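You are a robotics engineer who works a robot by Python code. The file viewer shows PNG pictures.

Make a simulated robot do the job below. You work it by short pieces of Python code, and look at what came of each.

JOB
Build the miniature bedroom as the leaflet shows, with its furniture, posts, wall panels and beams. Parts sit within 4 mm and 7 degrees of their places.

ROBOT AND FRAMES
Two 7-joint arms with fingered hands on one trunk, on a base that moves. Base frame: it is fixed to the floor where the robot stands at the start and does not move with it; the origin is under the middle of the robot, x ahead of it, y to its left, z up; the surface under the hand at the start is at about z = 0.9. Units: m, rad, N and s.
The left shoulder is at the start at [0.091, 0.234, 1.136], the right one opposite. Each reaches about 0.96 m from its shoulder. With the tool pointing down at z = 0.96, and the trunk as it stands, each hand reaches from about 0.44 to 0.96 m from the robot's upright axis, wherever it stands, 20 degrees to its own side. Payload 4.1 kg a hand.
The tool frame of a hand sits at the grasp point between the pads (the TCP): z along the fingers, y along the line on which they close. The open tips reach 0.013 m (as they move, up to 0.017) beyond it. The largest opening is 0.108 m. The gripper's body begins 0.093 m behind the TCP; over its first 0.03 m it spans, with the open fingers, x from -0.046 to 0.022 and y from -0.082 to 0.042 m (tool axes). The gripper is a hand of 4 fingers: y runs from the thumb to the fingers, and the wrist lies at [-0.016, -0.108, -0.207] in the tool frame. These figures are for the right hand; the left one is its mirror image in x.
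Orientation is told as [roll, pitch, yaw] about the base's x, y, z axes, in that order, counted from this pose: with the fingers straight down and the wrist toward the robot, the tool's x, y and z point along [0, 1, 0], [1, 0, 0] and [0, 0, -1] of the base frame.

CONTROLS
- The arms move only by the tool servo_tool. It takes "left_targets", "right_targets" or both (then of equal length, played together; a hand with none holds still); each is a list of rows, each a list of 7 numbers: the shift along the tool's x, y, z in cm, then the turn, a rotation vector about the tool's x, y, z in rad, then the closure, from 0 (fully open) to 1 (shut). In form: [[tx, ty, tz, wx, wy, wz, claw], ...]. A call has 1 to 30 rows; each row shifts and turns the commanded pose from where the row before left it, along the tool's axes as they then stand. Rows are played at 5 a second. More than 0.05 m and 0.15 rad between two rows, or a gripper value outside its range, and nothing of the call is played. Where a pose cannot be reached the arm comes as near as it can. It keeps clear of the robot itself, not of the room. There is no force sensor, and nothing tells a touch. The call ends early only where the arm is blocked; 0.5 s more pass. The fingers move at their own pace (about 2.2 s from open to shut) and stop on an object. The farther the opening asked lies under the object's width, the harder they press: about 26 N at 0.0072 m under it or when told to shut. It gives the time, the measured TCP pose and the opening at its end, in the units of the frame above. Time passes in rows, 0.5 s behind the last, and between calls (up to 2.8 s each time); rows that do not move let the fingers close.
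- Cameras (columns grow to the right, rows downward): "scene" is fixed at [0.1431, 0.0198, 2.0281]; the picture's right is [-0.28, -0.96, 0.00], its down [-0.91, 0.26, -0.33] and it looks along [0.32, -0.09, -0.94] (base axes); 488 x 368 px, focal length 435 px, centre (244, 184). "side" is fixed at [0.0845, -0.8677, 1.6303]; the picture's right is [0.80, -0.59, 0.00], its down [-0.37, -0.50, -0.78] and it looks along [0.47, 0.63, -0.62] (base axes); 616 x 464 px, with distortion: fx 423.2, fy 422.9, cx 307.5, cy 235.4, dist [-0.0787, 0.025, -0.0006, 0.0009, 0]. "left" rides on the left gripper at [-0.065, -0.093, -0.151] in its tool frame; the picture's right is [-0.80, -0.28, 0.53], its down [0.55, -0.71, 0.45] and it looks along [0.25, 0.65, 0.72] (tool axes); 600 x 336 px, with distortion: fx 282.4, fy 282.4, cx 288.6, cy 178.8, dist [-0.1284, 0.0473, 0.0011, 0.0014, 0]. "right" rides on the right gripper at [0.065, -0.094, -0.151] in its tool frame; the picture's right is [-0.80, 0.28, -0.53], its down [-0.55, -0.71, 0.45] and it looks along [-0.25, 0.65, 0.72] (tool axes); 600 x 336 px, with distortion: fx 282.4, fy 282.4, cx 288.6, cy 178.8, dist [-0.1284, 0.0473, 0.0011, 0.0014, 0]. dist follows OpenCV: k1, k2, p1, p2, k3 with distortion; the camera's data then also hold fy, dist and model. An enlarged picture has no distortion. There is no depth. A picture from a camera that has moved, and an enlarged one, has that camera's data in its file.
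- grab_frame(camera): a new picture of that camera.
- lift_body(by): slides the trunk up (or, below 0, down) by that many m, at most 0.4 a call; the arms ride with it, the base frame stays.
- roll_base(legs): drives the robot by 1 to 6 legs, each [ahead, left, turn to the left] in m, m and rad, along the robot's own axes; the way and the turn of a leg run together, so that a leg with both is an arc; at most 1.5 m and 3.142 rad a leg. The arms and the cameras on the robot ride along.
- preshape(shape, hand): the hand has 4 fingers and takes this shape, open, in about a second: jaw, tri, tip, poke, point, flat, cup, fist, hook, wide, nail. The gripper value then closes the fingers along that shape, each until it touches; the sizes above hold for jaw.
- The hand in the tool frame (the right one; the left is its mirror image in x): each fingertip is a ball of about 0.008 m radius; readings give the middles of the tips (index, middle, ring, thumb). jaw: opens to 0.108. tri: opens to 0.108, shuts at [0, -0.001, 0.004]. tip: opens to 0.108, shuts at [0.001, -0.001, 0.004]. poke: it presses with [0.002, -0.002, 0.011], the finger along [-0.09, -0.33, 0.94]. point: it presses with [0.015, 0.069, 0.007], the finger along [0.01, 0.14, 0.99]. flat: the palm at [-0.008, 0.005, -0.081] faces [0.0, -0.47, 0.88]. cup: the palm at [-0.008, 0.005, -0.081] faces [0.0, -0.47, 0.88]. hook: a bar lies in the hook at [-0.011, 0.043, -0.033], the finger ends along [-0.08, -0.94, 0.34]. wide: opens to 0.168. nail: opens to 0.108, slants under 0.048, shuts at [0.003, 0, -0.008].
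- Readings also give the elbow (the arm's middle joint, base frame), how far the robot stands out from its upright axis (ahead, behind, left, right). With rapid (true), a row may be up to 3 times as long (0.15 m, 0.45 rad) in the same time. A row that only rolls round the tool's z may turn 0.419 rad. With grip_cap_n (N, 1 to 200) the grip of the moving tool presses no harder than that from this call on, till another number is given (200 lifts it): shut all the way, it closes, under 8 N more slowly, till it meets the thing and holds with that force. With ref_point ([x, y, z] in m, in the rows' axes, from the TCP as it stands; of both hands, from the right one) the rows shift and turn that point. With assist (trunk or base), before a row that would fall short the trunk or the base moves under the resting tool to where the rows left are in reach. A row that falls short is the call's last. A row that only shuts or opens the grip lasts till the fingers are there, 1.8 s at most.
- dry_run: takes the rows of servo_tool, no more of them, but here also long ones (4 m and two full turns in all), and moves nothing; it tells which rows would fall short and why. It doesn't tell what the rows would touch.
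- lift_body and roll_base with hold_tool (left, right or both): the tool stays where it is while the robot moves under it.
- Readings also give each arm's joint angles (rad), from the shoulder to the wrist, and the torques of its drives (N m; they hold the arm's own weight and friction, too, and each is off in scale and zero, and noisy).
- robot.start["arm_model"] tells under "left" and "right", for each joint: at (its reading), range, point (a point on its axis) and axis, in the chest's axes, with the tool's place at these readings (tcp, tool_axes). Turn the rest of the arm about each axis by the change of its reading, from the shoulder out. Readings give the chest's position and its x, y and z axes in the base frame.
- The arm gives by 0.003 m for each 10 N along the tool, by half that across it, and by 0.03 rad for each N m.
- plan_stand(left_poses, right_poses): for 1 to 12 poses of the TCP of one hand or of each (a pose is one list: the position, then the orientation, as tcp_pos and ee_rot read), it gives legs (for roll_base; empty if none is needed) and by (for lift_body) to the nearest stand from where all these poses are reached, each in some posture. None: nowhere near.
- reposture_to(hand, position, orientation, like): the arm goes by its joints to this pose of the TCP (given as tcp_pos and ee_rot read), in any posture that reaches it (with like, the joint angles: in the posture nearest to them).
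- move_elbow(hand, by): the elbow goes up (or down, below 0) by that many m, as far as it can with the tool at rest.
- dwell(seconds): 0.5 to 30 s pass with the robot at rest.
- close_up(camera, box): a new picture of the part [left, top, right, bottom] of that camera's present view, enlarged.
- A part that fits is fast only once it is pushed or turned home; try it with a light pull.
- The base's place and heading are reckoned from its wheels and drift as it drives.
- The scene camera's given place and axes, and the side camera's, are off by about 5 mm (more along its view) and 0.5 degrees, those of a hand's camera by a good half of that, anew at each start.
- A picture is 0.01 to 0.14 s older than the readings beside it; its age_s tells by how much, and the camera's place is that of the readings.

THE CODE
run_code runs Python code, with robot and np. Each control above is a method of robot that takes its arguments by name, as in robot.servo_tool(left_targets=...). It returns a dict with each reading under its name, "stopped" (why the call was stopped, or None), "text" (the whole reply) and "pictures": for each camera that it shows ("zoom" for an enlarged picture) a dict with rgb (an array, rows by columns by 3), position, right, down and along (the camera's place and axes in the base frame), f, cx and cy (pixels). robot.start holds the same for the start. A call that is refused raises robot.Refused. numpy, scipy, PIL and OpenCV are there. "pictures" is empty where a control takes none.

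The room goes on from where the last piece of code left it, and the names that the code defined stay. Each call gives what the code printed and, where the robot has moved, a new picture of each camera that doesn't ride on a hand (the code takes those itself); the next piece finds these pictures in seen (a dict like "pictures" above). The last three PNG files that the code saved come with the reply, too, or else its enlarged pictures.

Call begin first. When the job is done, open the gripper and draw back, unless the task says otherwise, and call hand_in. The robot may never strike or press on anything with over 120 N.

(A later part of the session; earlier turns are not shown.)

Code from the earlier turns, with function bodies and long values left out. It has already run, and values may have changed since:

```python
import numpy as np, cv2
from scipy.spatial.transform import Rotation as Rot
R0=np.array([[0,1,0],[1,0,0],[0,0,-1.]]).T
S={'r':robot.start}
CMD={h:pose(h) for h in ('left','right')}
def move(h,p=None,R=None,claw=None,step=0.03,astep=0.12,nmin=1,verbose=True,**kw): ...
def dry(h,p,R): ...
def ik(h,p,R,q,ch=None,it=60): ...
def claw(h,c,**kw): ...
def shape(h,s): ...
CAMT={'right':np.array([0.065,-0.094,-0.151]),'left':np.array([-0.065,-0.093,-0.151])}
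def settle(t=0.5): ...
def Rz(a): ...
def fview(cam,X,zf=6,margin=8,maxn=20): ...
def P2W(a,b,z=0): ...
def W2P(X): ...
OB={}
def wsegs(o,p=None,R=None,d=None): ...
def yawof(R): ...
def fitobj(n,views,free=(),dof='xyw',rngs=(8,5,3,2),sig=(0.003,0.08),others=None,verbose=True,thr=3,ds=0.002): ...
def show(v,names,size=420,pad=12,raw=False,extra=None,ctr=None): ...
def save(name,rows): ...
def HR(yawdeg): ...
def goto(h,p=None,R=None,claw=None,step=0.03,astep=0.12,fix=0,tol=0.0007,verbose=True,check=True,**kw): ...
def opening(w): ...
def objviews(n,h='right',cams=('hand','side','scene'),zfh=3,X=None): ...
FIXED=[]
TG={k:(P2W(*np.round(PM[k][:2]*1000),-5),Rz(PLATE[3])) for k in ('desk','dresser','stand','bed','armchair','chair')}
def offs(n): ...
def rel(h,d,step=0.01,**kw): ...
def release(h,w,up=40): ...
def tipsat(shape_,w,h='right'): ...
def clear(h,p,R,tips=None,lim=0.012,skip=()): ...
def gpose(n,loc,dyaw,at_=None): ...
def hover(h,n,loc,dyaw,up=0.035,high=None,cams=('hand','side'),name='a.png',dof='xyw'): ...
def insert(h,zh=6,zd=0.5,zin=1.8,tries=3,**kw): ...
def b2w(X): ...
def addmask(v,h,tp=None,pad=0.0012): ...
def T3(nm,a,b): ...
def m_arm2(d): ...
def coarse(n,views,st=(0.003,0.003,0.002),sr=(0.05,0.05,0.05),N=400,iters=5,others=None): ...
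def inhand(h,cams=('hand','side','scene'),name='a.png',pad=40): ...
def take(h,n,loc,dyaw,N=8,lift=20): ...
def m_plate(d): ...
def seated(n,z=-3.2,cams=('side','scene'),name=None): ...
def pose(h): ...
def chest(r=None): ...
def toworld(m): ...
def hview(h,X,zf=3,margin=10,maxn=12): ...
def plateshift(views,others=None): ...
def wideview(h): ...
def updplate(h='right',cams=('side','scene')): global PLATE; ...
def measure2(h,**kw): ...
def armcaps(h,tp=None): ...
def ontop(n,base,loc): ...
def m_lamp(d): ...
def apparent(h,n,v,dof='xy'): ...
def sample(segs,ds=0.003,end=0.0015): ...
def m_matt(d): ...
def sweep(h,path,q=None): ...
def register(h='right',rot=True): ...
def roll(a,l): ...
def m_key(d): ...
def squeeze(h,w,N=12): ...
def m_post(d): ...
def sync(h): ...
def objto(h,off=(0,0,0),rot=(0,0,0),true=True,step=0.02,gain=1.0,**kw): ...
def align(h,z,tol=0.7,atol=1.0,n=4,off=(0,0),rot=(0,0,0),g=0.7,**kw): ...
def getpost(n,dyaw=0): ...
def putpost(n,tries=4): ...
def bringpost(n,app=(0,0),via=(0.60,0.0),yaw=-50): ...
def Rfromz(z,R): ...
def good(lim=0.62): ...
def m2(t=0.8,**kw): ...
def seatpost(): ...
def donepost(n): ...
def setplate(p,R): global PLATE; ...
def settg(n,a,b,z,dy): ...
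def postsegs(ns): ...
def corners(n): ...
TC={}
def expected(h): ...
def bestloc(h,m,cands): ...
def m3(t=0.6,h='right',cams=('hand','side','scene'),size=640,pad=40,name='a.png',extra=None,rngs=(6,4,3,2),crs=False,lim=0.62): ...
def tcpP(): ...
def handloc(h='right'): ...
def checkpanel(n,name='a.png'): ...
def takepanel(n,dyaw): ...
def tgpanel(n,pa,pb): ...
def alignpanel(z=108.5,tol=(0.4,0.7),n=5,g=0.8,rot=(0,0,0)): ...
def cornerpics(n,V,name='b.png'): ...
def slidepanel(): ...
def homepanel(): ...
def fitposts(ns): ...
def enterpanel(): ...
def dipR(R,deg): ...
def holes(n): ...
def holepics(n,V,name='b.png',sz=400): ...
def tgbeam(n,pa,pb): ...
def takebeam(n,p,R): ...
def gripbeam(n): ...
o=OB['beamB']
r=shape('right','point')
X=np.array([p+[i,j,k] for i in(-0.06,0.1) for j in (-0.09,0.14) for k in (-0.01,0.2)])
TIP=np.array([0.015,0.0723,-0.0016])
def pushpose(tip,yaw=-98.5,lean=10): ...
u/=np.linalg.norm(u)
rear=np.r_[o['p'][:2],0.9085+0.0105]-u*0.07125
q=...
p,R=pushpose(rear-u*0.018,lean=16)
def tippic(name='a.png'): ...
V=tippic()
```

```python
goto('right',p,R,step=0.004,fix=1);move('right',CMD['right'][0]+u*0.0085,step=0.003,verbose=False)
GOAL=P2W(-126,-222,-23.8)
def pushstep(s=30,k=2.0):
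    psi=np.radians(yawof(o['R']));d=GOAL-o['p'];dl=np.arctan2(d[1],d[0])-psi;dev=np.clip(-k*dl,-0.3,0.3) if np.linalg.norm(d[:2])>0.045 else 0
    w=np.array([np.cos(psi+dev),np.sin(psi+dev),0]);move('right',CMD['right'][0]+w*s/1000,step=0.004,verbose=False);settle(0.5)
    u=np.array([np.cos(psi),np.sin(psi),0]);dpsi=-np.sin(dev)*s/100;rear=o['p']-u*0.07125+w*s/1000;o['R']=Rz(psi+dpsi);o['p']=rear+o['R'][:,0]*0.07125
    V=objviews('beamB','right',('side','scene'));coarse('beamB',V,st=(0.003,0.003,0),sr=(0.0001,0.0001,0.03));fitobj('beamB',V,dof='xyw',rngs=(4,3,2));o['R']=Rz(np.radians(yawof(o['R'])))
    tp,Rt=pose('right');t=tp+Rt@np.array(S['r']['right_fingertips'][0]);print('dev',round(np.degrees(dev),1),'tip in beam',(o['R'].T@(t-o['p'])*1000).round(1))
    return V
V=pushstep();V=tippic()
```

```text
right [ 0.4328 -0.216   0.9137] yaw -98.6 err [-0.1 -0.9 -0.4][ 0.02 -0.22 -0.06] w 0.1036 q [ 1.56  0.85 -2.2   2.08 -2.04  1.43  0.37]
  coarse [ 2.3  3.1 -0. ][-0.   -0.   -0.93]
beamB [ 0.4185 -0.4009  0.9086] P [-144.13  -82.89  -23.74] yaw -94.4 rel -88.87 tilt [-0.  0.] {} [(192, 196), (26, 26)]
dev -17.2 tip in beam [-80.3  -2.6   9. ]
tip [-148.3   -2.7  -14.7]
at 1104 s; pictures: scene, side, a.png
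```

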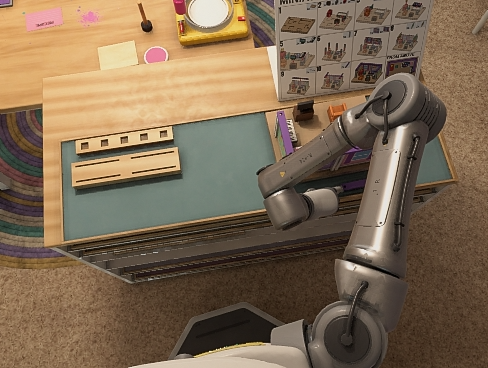

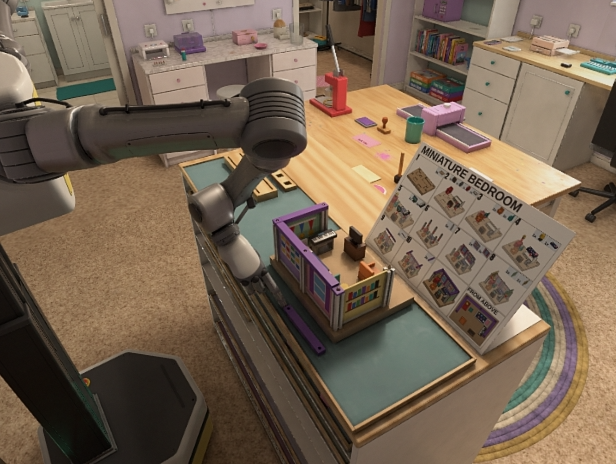

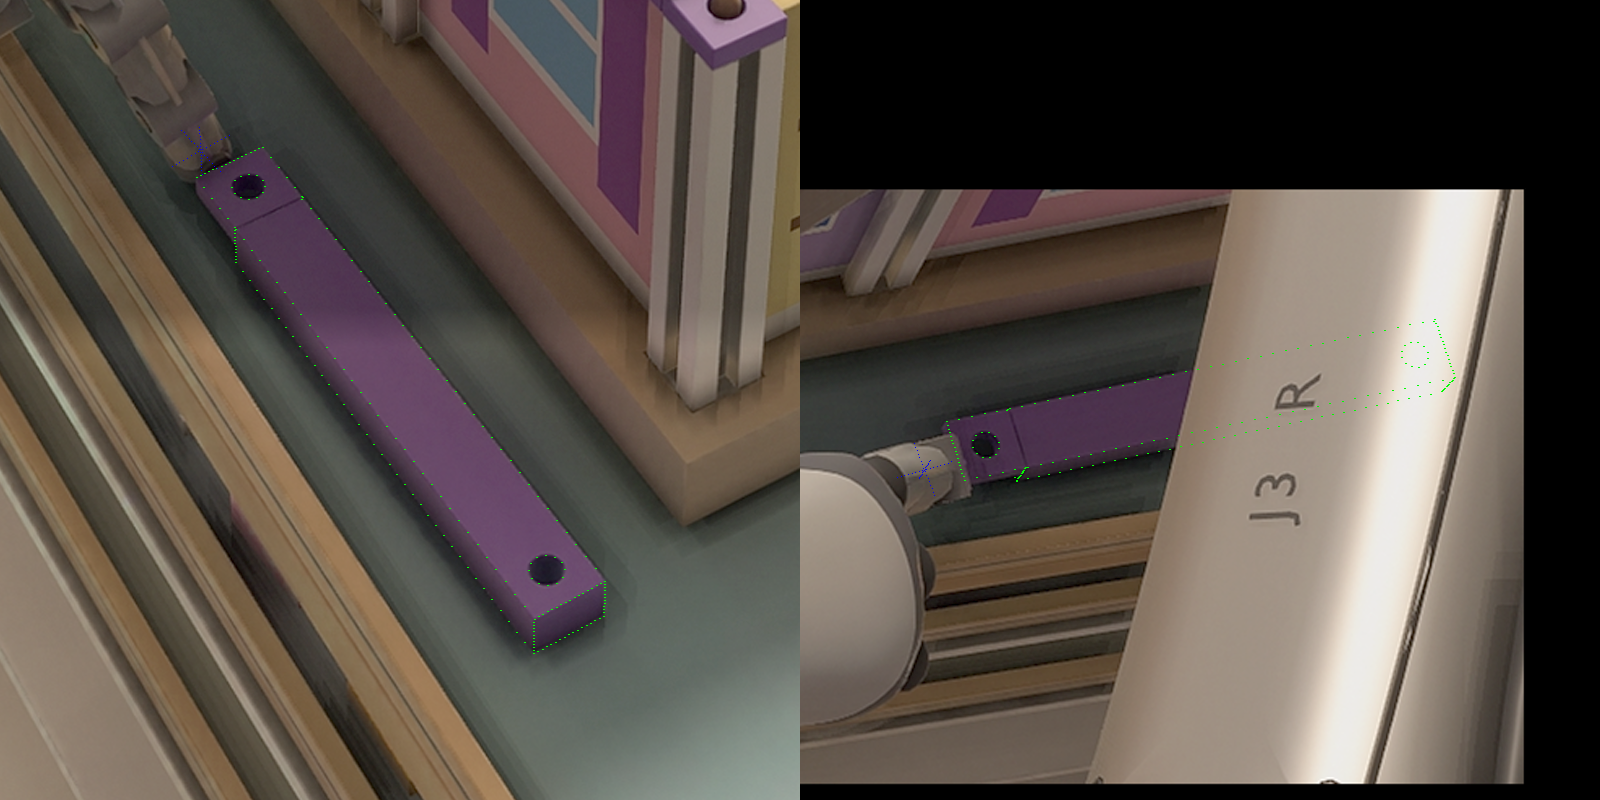

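```python
GOAL=P2W(-132,-222,-23.8)
for i in range(3):
    V=pushstep(32,1.6)
    P=W2P(o['p']);assert abs(P[0]+138)<14 and abs(yawof(o['R'])+92)<10
V=tippic()
```

```text
coarse [ 1.9  0.3 -0. ][0.  0.  0.3]
beamB [ 0.4168 -0.4319  0.9086] P [-142.77 -113.91  -23.74] yaw -92.15 rel -86.62 tilt [ 0. -0.] {} [(184, 197), (34, 35)]
dev -6.2 tip in beam [-79.2  -3.3   8.3]
  coarse [ 1.4  0.2 -0. ][-0.    0.    0.93]
beamB [ 0.4164 -0.4637  0.9086] P [-140.17 -145.62  -23.74] yaw -90.08 rel -84.55 tilt [0. 0.] {} [(178, 197), (48, 48)]
dev -3.7 tip in beam [-80.9  -2.8   9.1]
  coarse [ 0.6 -1.2 -0. ][-0.   -0.    0.67]
beamB [ 0.4167 -0.4966  0.9086] P [-136.73 -178.29  -23.74] yaw -88.89 rel -83.36 tilt [-0.  0.] {} [(175, 192), (8, 8)]
dev -1.0 tip in beam [-79.9  -1.8   7.7]
tip [-147.7  -99.1  -16. ]
at 1112 s; pictures: scene, side, a.png
```

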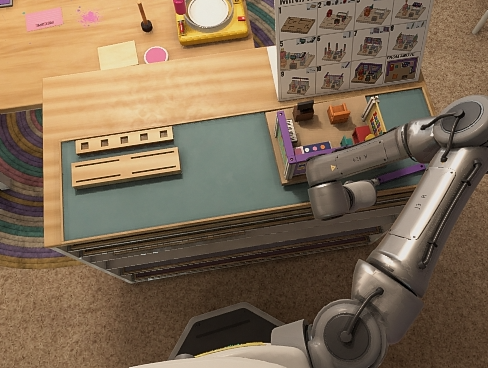

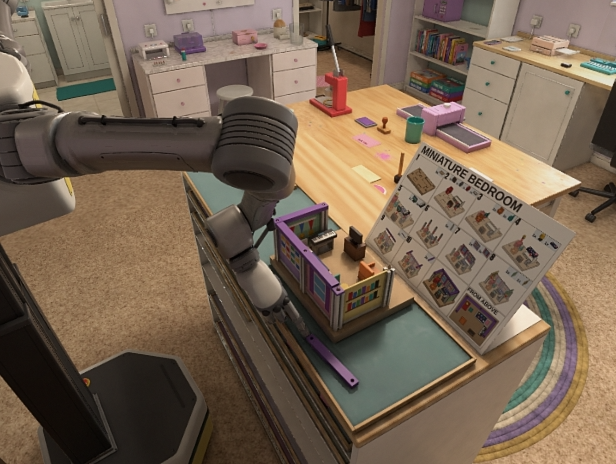

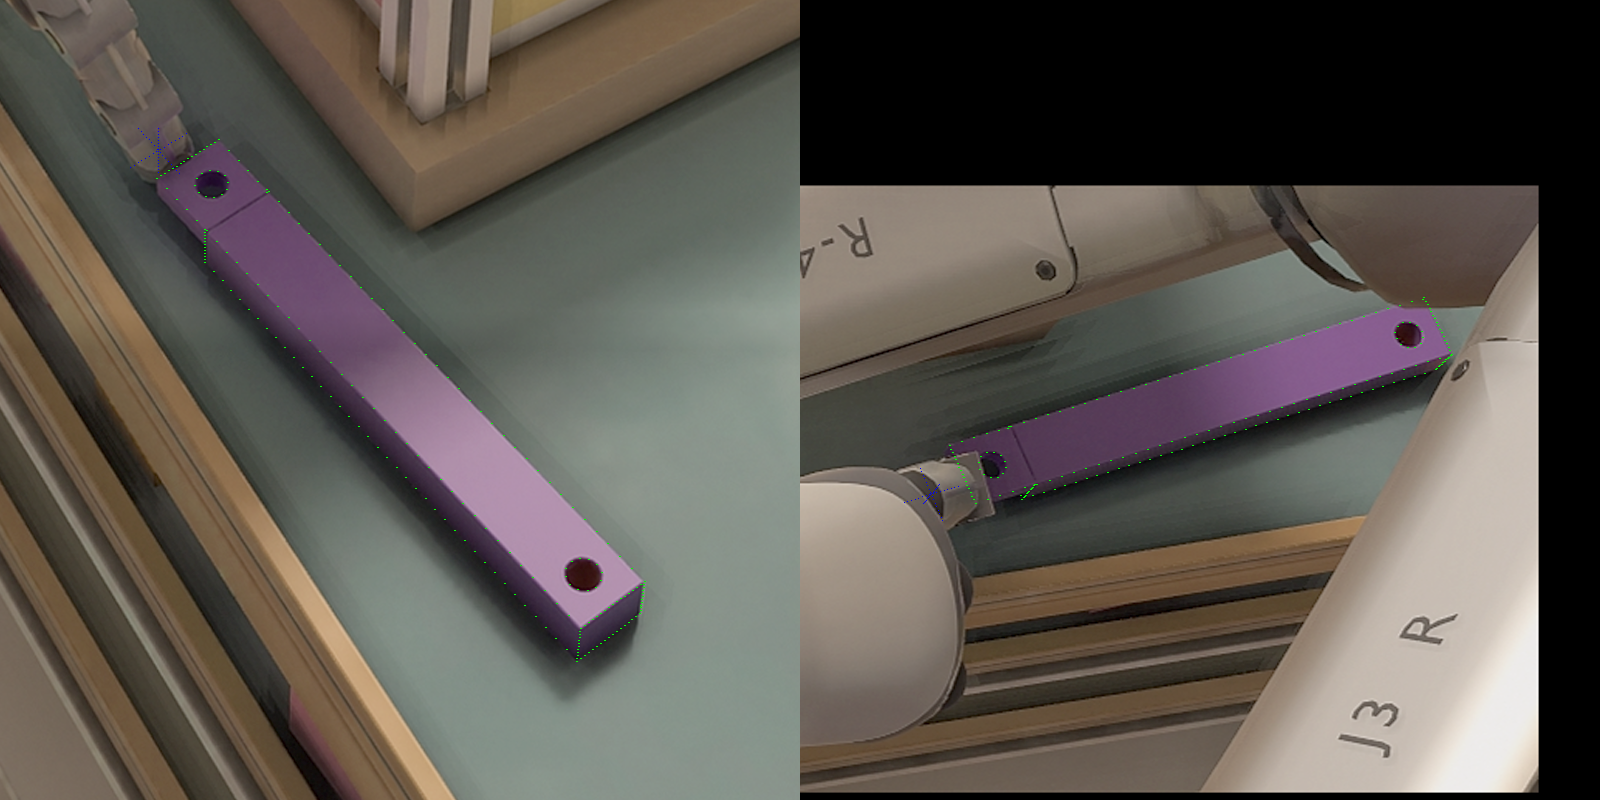

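```python
V=pushstep(32,1.0)
u=o['R'][:,0];move('right',CMD['right'][0]-u*0.008,step=0.004,verbose=False);rel('right',(-4,0,30),step=0.01);rel('right',(0,0,165),step=0.025)
r=shape('right','tri');claw('right',opening(26));settle(0.5)
goto('right',pose('right')[0],HR(-98))
V=objviews('beamB','right',('side','scene'));fitobj('beamB',V,dof='xyw',rngs=(4,3,2))
for x in (0,10,20):
    p,R=gpose('beamB',(x,0,13),-90);R=dipR(R,-3);print(x,p,yawof(R@R0.T),clear('right',p,R,tipsat('tri',26,'right'),lim=0.045))
p,R=gpose('beamB',(15,0,13),-90);y=yawof(R@R0.T);y=y-360 if y>0 else y
sweep('right',[(p*[1,1,0]+[0,0,1.12],y),(p,y),(p*[1,1,0]+[0,0,1.09],y),(TG['beamB'][0]+[0,0,0.05],-95.5),(TG['beamB'][0]+[0,0,0.013],-95.5)])
```

```text
coarse [1.4 0.7 0. ][-0.    0.    1.46]
beamB [ 0.4183 -0.5278  0.9086] P [-132.12 -209.24  -23.74] yaw -87.66 rel -82.13 tilt [0. 0.] {} [(165, 187), (0, 0)]
dev 0.0 tip in beam [-79.   -0.9   8.4]
right [ 0.4043 -0.3696  1.106 ] yaw -98.4 err [-0.2  1.7 -1.9][-0.17  0.02 -0.38] w 0.0252 q [ 1.86  1.65 -2.06  2.14 -1.82  1.66 -0.65]
beamB [ 0.4183 -0.5278  0.9086] P [-132.08 -209.21  -23.74] yaw -87.63 rel -82.1 tilt [0. 0.] {} [(172, 191), (133, 137)]
0 [ 0.4183 -0.5278  0.9216] -177.63007917616807 {'plate': (41.6, 'r2'), 'post4': (17.7, 'wrist'), 'yellow': (21.6, 'wrist'), 'pink': (32.5, 'wrist'), 'beamB': (2.0, 't3'), 'long': (15.3, 'wrist'), 'rim': (7.0, 'm2'), 'mat': (-2.0, 't3')}
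10 [ 0.4187 -0.5378  0.9216] -177.63007917616807 {'post4': (26.4, 'wrist'), 'yellow': (30.5, 'wrist'), 'pink': (41.4, 'wrist'), 'beamB': (2.0, 't3'), 'long': (24.3, 'wrist'), 'rim': (7.8, 'm2'), 'mat': (-2.0, 't3')}
20 [ 0.4191 -0.5478  0.9216] -177.63007917616807 {'post4': (35.4, 'wrist'), 'yellow': (39.6, 'wrist'), 'beamB': (2.0, 't3'), 'long': (33.6, 'wrist'), 'rim': (8.8, 'm2'), 'mat': (-2.0, 't3')}
[ 0.4189 -0.5428  1.12  ] -177.63007917616807 [ 1.66  1.59 -2.13  1.2  -1.24  1.82 -0.3 ]
[ 0.4189 -0.5428  0.9216] -177.63007917616807 [ 1.25  1.35 -2.15  1.04 -1.07  1.44 -0.33]
[ 0.4189 -0.5428  1.09  ] -177.63007917616807 [ 1.6   1.57 -2.14  1.19 -1.21  1.75 -0.3 ]
[ 0.5304 -0.4544  1.0872] -95.5 [ 1.77  1.48 -2.1   1.62 -1.8   1.43 -1.01]
[ 0.5304 -0.4544  1.0502] -95.5 [ 1.7   1.44 -2.11  1.6  -1.82  1.36 -0.95]
at 1123 s; pictures: scene, side, 4671_zoom.png, 4681_zoom.png, 4683_zoom.png
```

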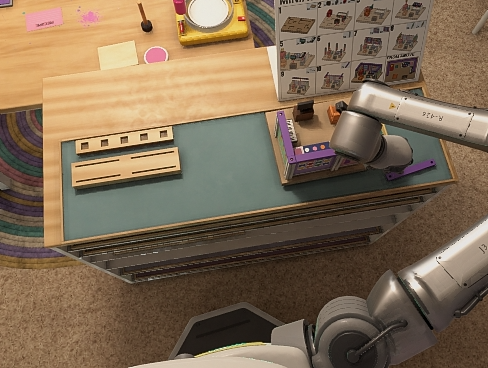

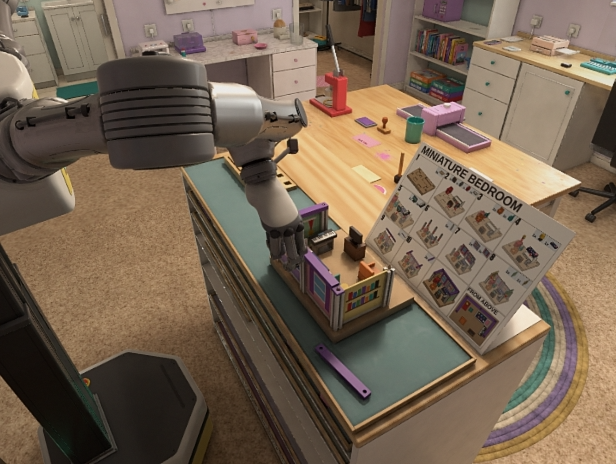

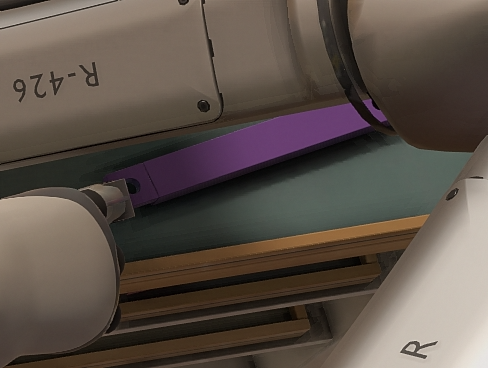

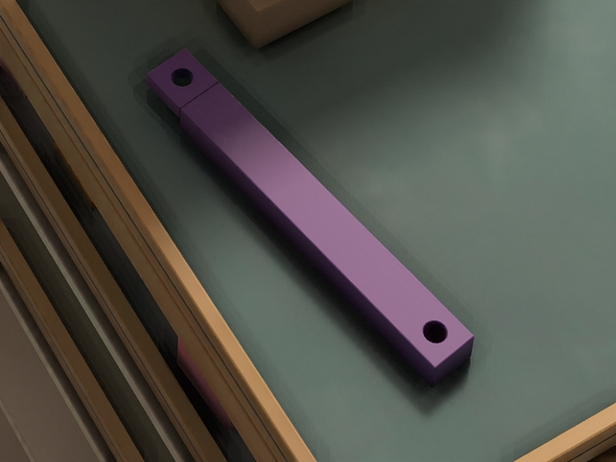

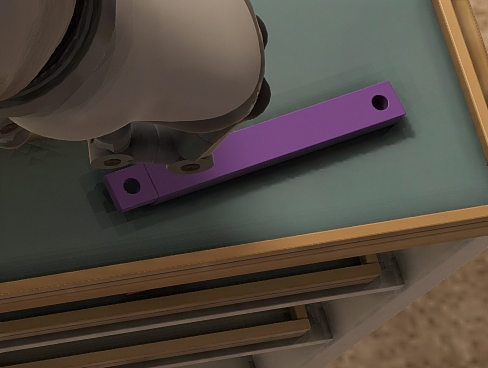

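```python
p,R=gpose('beamB',(20,0,0),-90);R=dipR(R,-3);p[2]=0.9215
goto('right',[p[0],p[1],1.11],R,astep=0.1);goto('right',p+[0,0,0.03],R,step=0.015,fix=1)
V=objviews('beamB','right',('hand','side','scene'));print(S['r']['right_fingertips'])
p0=o['p'].copy();R0_=o['R'].copy();fitobj('beamB',V[:1],dof='xy',rngs=(8,4,2));ap=o['p']-p0;print('apparent',ap*1000);o['p']=p0;o['R']=R0_
save('a.png',[[show(v,'beamB',640,40) for v in V]])
```

```text
right [ 0.4196 -0.5495  1.1111] yaw -177.5 err [ 0.5 -1.7  1.1][0.17 0.1  0.11] w 0.0252 q [ 1.65  1.56 -2.17  1.14 -1.23  1.84 -0.34]
right [ 0.419  -0.5465  0.952 ] yaw -177.7 err [-0.2  1.3  0.5][ 0.01 -0.25 -0.05] w 0.0252 q [ 1.29  1.38 -2.14  1.03 -1.1   1.54 -0.34]
[[0.0078, 0.0214, 0.0049], [-0.0095, 0.0202, 0.0039], [-0.0277, -0.008, -0.0587], [-0.0004, -0.0205, 0.0034]]
beamB [ 0.4207 -0.5275  0.9086] P [-129.71 -208.65  -23.74] yaw -87.63 rel -82.1 tilt [0. 0.] {} [(69, 103)]
apparent [2.4063 0.3276 0.    ]
at 1130 s; pictures: scene, side, a.png
```

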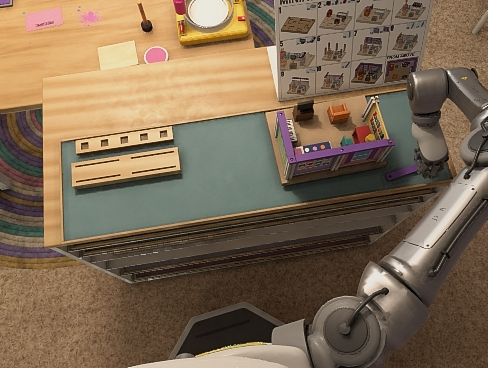

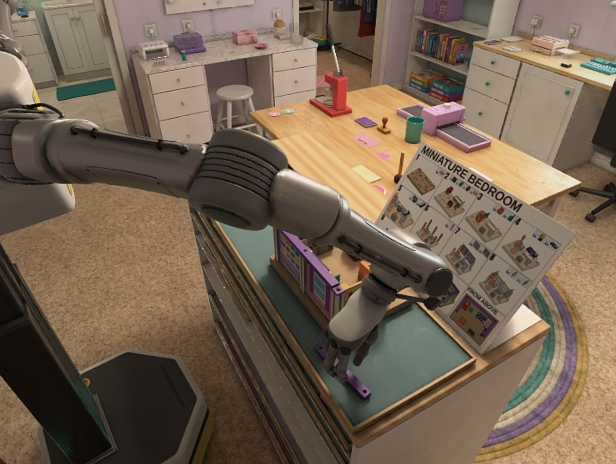

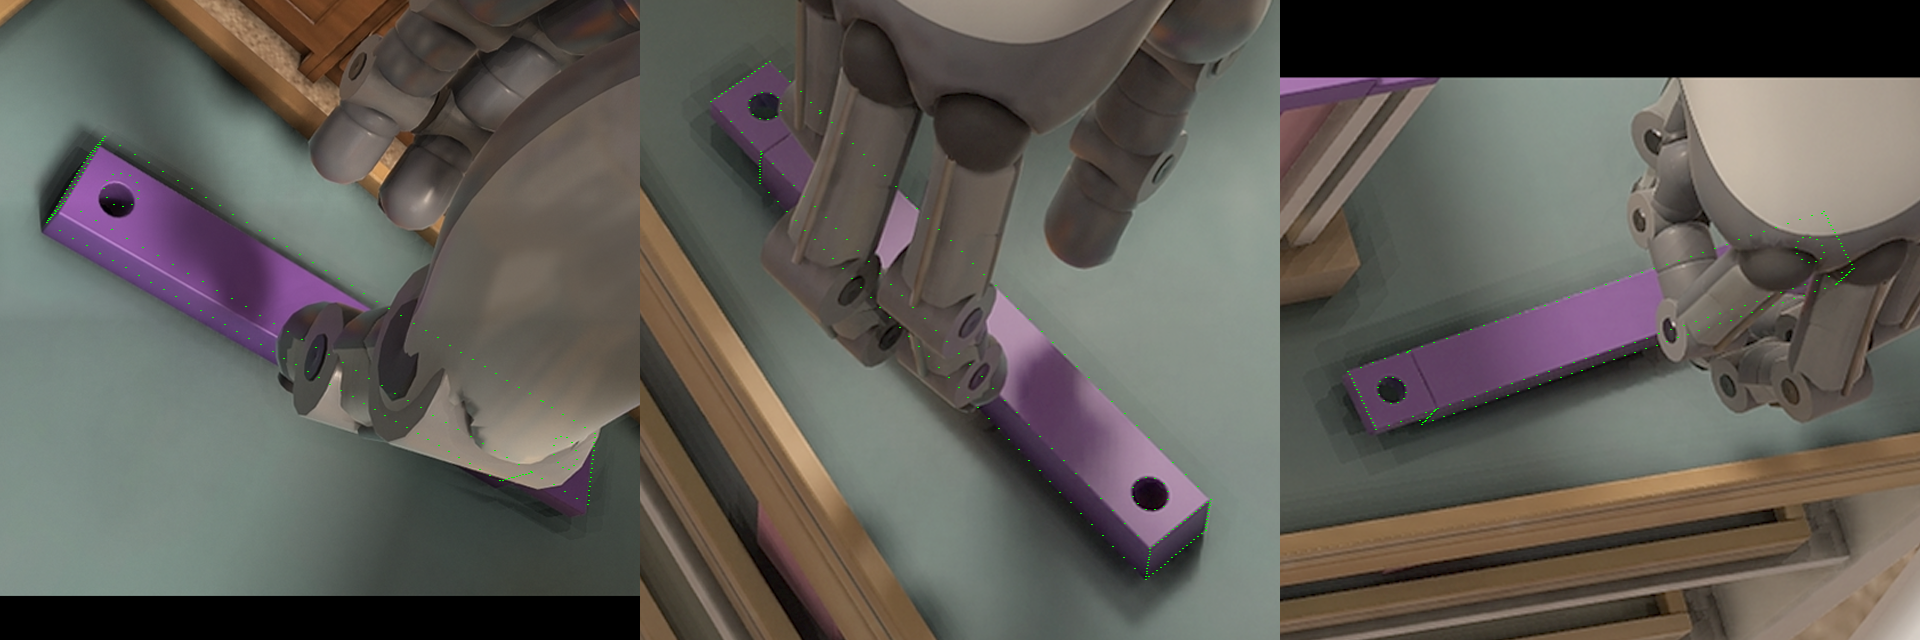

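```python
p=p+ap*0.6
goto('right',p+[0,0,0.006],R,step=0.006,fix=1);rel('right',(0,0,-6.5),step=0.002);settle(0.5)
V=gripbeam('beamB')
```

```text
right [ 0.4201 -0.5472  0.9287] yaw -177.7 err [-0.5  0.4  1.2][ 0.01 -0.25 -0.05] w 0.0252 q [ 1.24  1.34 -2.13  0.99 -1.08  1.51 -0.35]
[ 0.421  -0.5473  0.9219]
w 0.0162 [[9.1, 16.0, 3.9], [-9.0, 16.0, 3.8], [-27.0, -7.3, -66.3], [0.0, -16.3, 3.7]]
w 0.0162 [[9.0, 14.5, 4.5], [-9.9, 15.3, 3.0], [-26.9, -4.0, -70.9], [0.2, -14.2, 2.4]]
[ 0.4211 -0.5473  0.9215]
0.0145 [[0.009, 0.0145, 0.0045], [-0.0099, 0.0153, 0.003], [-0.0269, -0.004, -0.0709], [0.0004, -0.0139, 0.003]]
  coarse [-0.2  0.5 -2.6][-0.63 -0.6   0.16]
beamB [ 0.4182 -0.5268  0.9232] P [-132.26 -208.22   -9.07] yaw -87.41 rel -81.88 tilt [0.37 0.75] {} [(65, 87), (128, 132), (64, 84)]
  rel [-20.1453   1.3901  15.6101]
  coarse [-0.1 -0.1  0.1][-0.05 -1.18  0.37]
beamB [ 0.4181 -0.5269  0.9232] P [-132.33 -208.35   -9.13] yaw -87.11 rel -81.58 tilt [0.32 0.91] {} [(64, 87), (122, 129), (63, 83)]
  rel [-20.0343   1.4742  15.665 ]
at 1144 s; pictures: scene, side, a.png
```

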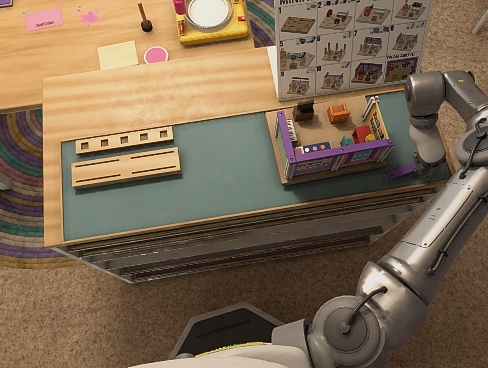

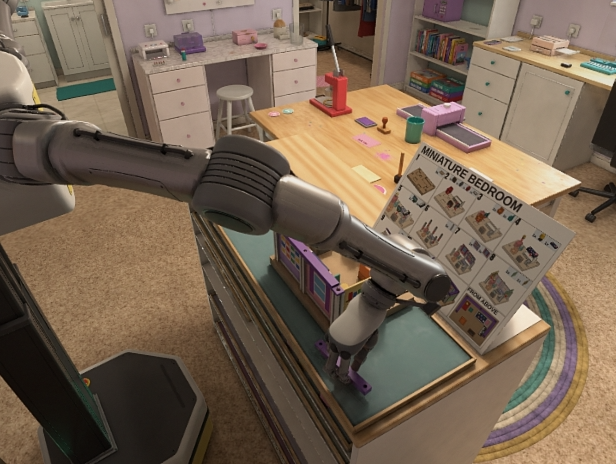

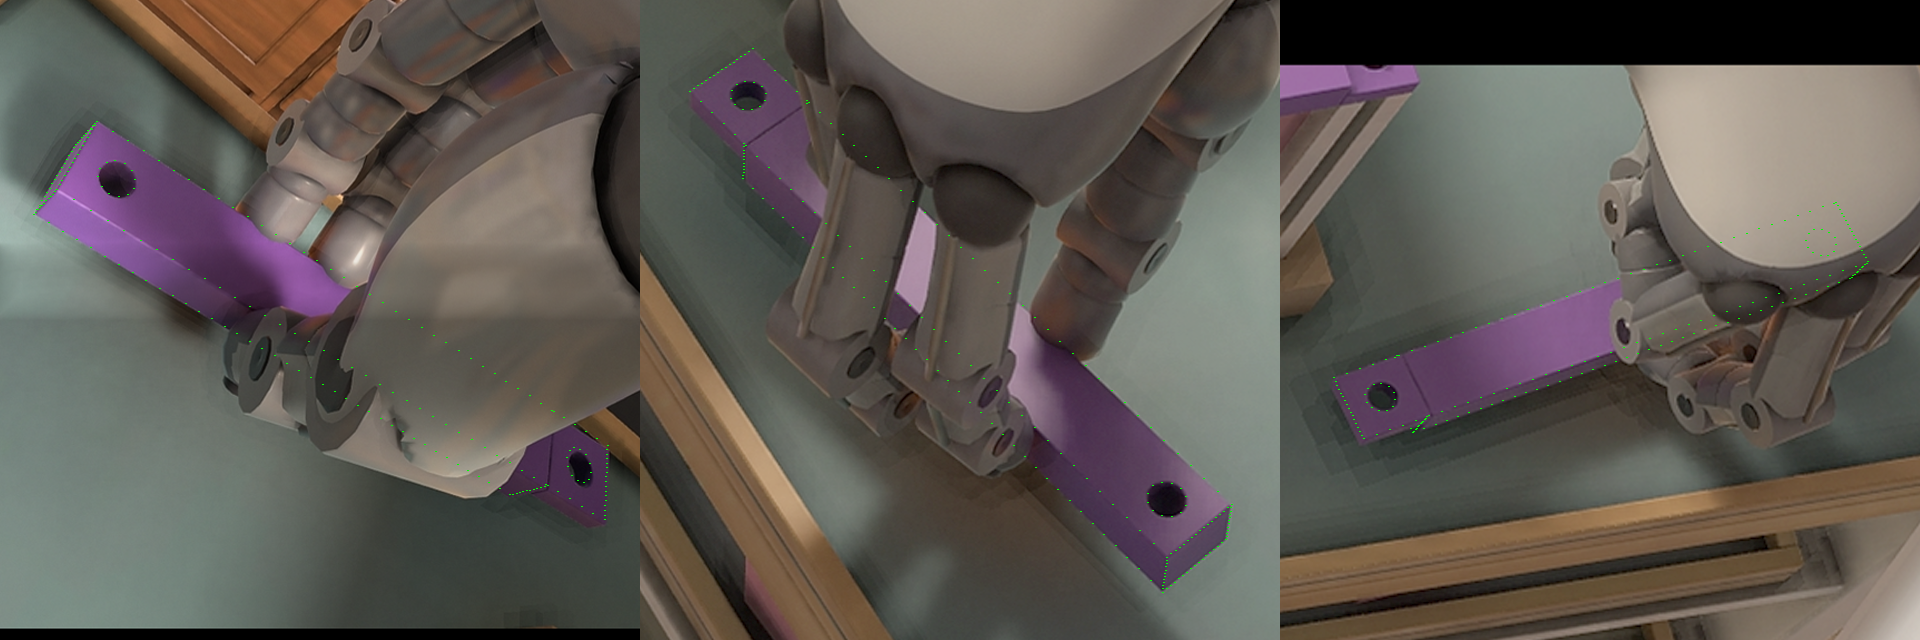

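```python
rel('right',(0,0,160),step=0.015)
objto('right',(0,0,36),true=False,step=0.02,astep=0.07)
EX=postsegs(['post3','post4','long']);TC.pop('right',None)
V=m3(1.0,extra=EX,pad=25,crs=True,name=None,lim=0.55);c=holes('beamB')
objto('right',(0.3,-0.3,17),step=0.004,gain=0.9);V=m3(0.8,extra=EX,pad=25,lim=0.55);c=holes('beamB')
```

```text
right [ 0.5503 -0.4556  1.0878] yaw -96.2 err [-0.4 -1.3 -0.7][ 0.08  0.05 -0.31] w 0.0145 q [ 1.73  1.43 -2.04  1.56 -1.82  1.48 -1.02]
  cam 0 (397, 532) vs reading [-1.2 -1.2  0.5][-0.01 -0.08 -0.11] vs expected [-1.2 -1.2  0.5][-0.01 -0.08 -0.11]
  fit [(73, 81), (87, 97), (89, 100)] [249, 249] in-hand change [-0.2 -1.  -2. ][-1.57  0.31 -0.  ] w 0.0145
  OFFSET mm [-1.59 -1.23 37.77] deg [-1.51 -0.31 -0.38]
   hole [  35. -125.] err [-1.59 -1.64 38.12]
   hole [ -90. -125.] err [-1.58 -0.83 37.42]
  cam 2 (363, 504) vs reading [-0.   0.   0.9][-0.18 -0.07 -0.16] vs expected [-0.1  1.7 -0.3][-0.34 -0.15  0.29]
  fit [(71, 81), (71, 96), (91, 100)] [231, 232, 233] in-hand change [-0.1  0.2  0.1][-0.21 -0.14 -0.01] w 0.0147
  OFFSET mm [-0.22  0.98 16.57] deg [-0.68 -0.08  0.26]
   hole [  35. -125.] err [-0.22  1.26 16.65]
   hole [ -90. -125.] err [-0.22  0.69 16.48]
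at 1156 s; pictures: scene, side, a.png
```

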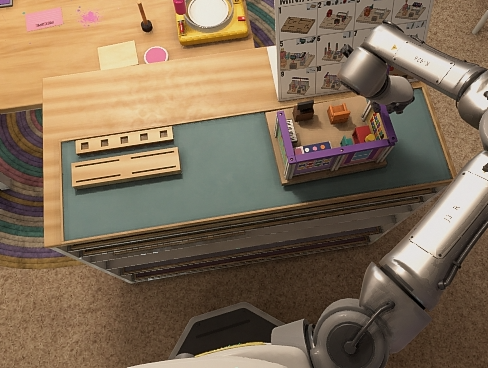

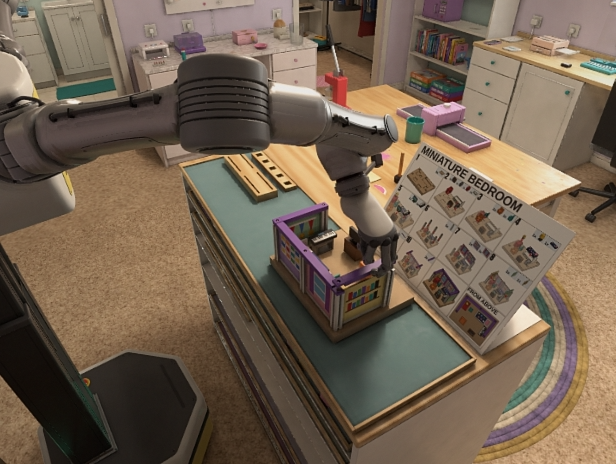

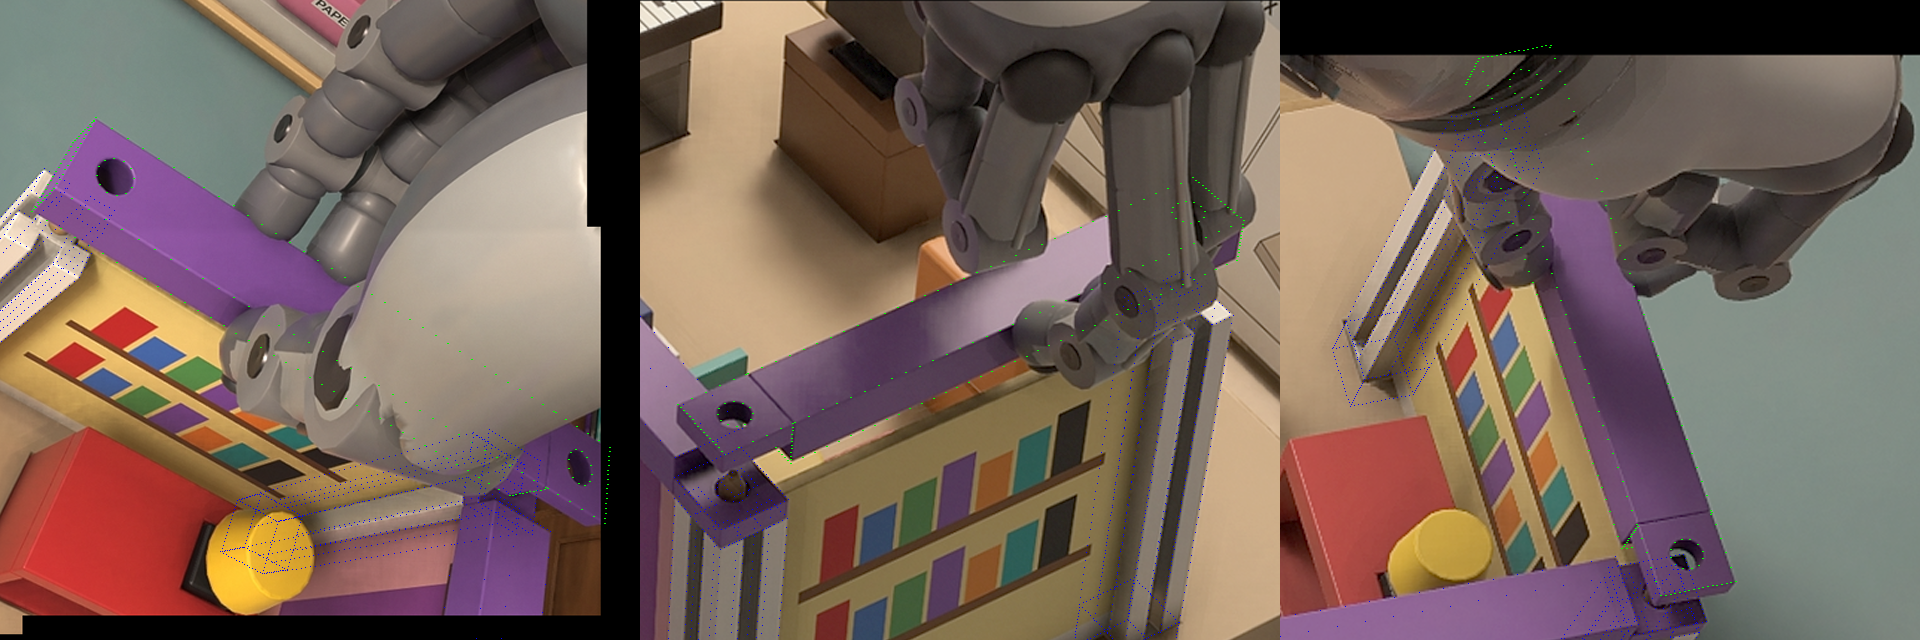

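```python
objto('right',(0.3,-0.4,13),step=0.002,gain=0.7);rel('right',(0,0,-4),step=0.0015);V=m3(0.6,extra=EX,pad=25,lim=0.55,name=None);c=holes('beamB')
if -1.2<c[1,1]<0.3 and abs(c[0,1])<1.2 and -0.5<c[1,0]<1.1:
    rel('right',(0.5*(0.3-c[1,0]),0.5*(-0.3-c[:,1].mean()),-1),step=0.001);rel('right',(0,0,4.5-c[:,2].mean()),step=0.001);V=m3(0.6,extra=EX,pad=25,lim=0.55,name=None);c=holes('beamB')
holepics('beamB',V)
```

```text
cam 0 (346, 475) vs reading [-0.8 -0.9 -0.6][-0.05  0.04 -0.17] vs expected [0.6 0.4 0.4][ 0.1  -0.12  0.12]
  fit [(73, 80), (86, 96), (95, 101)] [254] in-hand change [ 0.   0.1 -0. ][-0.15  0.02 -0.02] w 0.0147
  OFFSET mm [0.74 0.41 9.37] deg [-0.25 -0.15  0.22]
   hole [  35. -125.] err [0.74 0.65 9.53]
   hole [ -90. -125.] err [0.74 0.17 9.21]
  cam 6 (339, 475) vs reading [-0.5 -0.5 -0.1][ 0.    0.02 -0.17] vs expected [-0.6 -0.7 -0.6][ 0.05 -0.02 -0.  ]
  fit [(74, 81), (71, 94), (94, 98)] [239] in-hand change [ 0.  -0.1 -0.1][-0.01 -0.02  0.04] w 0.0147
  OFFSET mm [ 0.01 -0.56  3.03] deg [-0.2  -0.14  0.18]
   hole [  35. -125.] err [ 0.01 -0.36  3.19]
   hole [ -90. -125.] err [ 0.01 -0.76  2.88]
at 1162 s; pictures: scene, side, b.png
```

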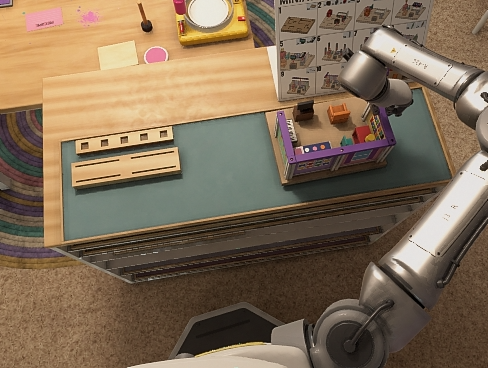

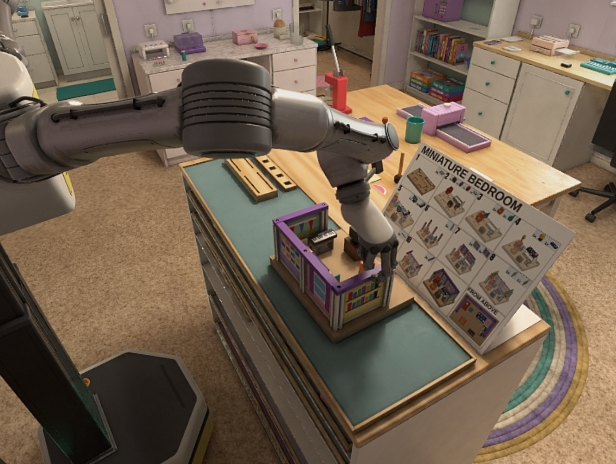

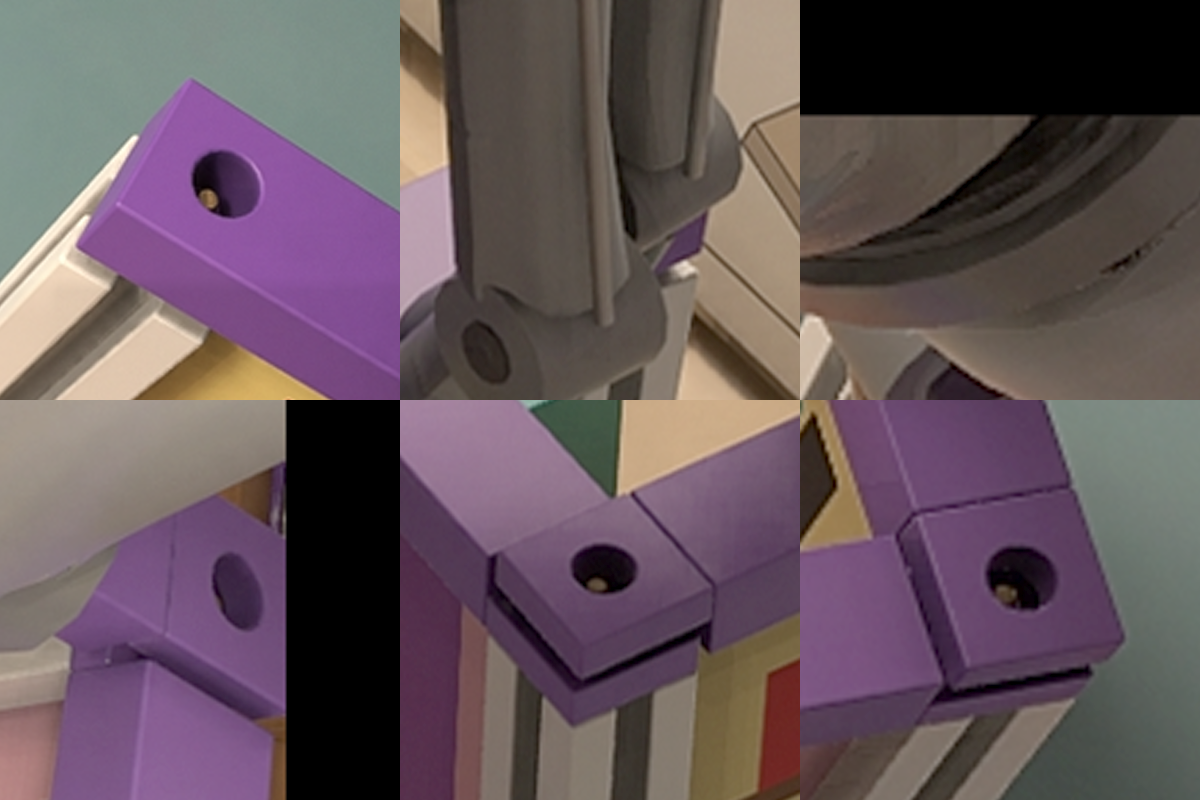

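```python
rel('right',(0,0.3,-3.4),step=0.001)
V=m3(0.6,pad=25,lim=0.55,name=None)
c=holes('beamB')
print(c)
print(opening('right'))
```

```text
cam 0 (341, 462) vs reading [-0.2 -1.  -0.1][ 0.13 -0.02 -0.15] vs expected [ 0.1 -0.6  0.5][ 0.02  0.03 -0.03]
  fit [(75, 84), (67, 91), (92, 96)] [234] in-hand change [ 0.  -0.3 -0.4][ 0.67 -0.11 -0.04] w 0.016
  OFFSET mm [ 0.18 -0.55  0.51] deg [ 0.49 -0.01  0.18]
   hole [  35. -125.] err [ 0.18 -0.36  0.52]
   hole [ -90. -125.] err [ 0.18 -0.75  0.5 ]
[[ 0.1775 -0.3557  0.5195]
 [ 0.178  -0.7461  0.5048]]
Traceback (most recent call last):
  File "code214", line 5, in <module>
    print(opening('right'))
          ~~~~~~~^^^^^^^^^
  File "code30", line 21, in opening
    def opening(w): return float(np.clip(1-w/108,0,1))
                                           ~^~~~
TypeError: unsupported operand type(s) for /: 'str' and 'int'
at 1164 s; pictures: scene, side, 4790_zoom.png, 4793_zoom.png, 4795_zoom.png
```

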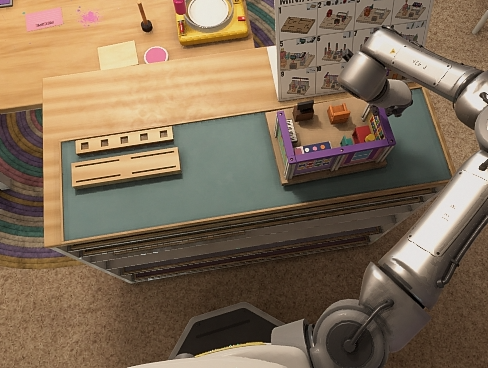

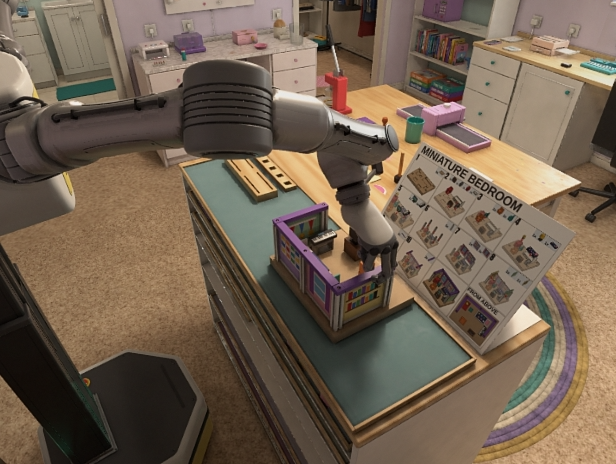

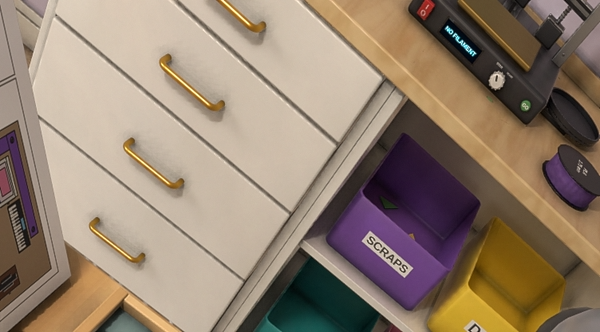

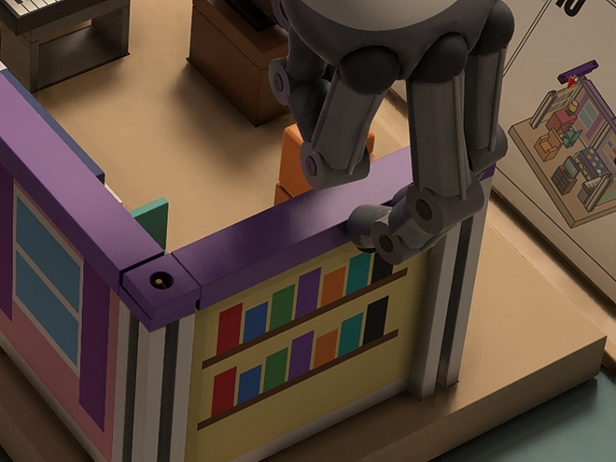

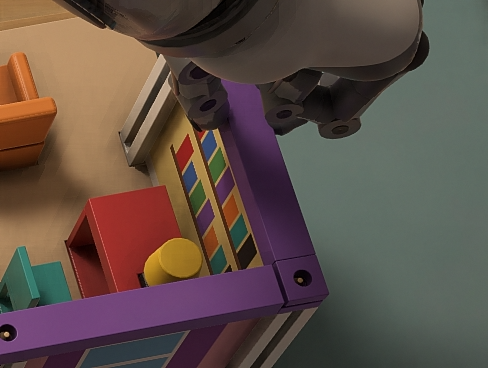

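```python
release('right',30,0)
rel('right',(0,0,15),step=0.005)
rel('right',(0,0,60),step=0.02)
TC.pop('right',None)
import inspect
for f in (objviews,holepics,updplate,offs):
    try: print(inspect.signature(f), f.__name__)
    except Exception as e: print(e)
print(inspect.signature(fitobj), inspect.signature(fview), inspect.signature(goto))
```

```text
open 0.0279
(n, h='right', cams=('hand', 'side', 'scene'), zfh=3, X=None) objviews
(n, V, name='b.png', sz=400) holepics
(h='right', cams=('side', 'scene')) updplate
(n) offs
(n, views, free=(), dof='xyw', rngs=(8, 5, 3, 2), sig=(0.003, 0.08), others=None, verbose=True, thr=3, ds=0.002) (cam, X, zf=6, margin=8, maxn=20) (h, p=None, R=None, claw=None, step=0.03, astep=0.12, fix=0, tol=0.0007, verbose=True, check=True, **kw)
at 1168 s; pictures: scene, side
```

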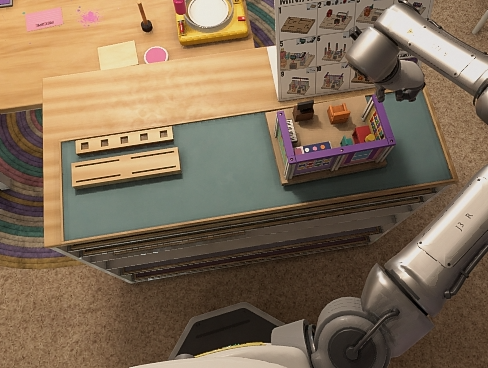

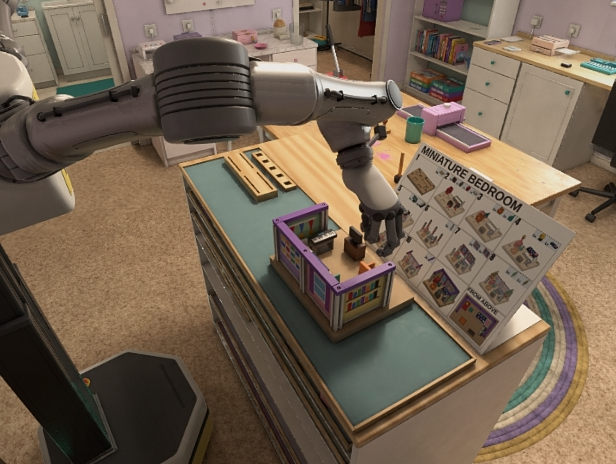

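```python
r=robot.dwell(seconds=0.5)
print(r['text'][:900])
```

```text
time_s: 1168.4
left_tcp_pos: [0.4884, 0.6588, 1.451]
left_ee_rot: [0.003, -0.004, 0.505]
left_gripper_width: 0.1075
left_shape: jaw
left_fingertips: [[-0.0085, 0.0602, 0.0039], [0.01, 0.0618, 0.0047], [0.0283, 0.0621, -0.0002], [0.007, -0.0611, 0.0016]]
left_joint angles: [1.211, 1.789, -0.456, 1.492, -1.696, 1.758, -2.616]
left_joint torques: [9.81, 6.84, 8.49, -0.82, 0.15, -0.61, 0.11]
left_elbow: [0.1345, 0.7053, 1.4547]
right_tcp_pos: [0.5542, -0.4485, 1.1251]
right_ee_rot: [-0.015, -0.012, -1.663]
right_gripper_width: 0.0279
right_shape: tri
right_fingertips: [[0.0089, 0.0222, 0.0032], [-0.0099, 0.0222, 0.0041], [-0.0272, -0.008, -0.06], [-0.0012, -0.0227, 0.004]]
right_joint angles: [1.791, 1.473, -2.023, 1.555, -1.785, 1.522, -1.093]
right_joint torques: [16.73, 1.54, 7.09, -2.28, 0.32, 0.24, 0.2]
right_elbow: [0.2601, -0.4424, 1.467]
trunk travel left (down, up): [-0.823, 0.117]
at 1168 s; pictures: scene, side
```

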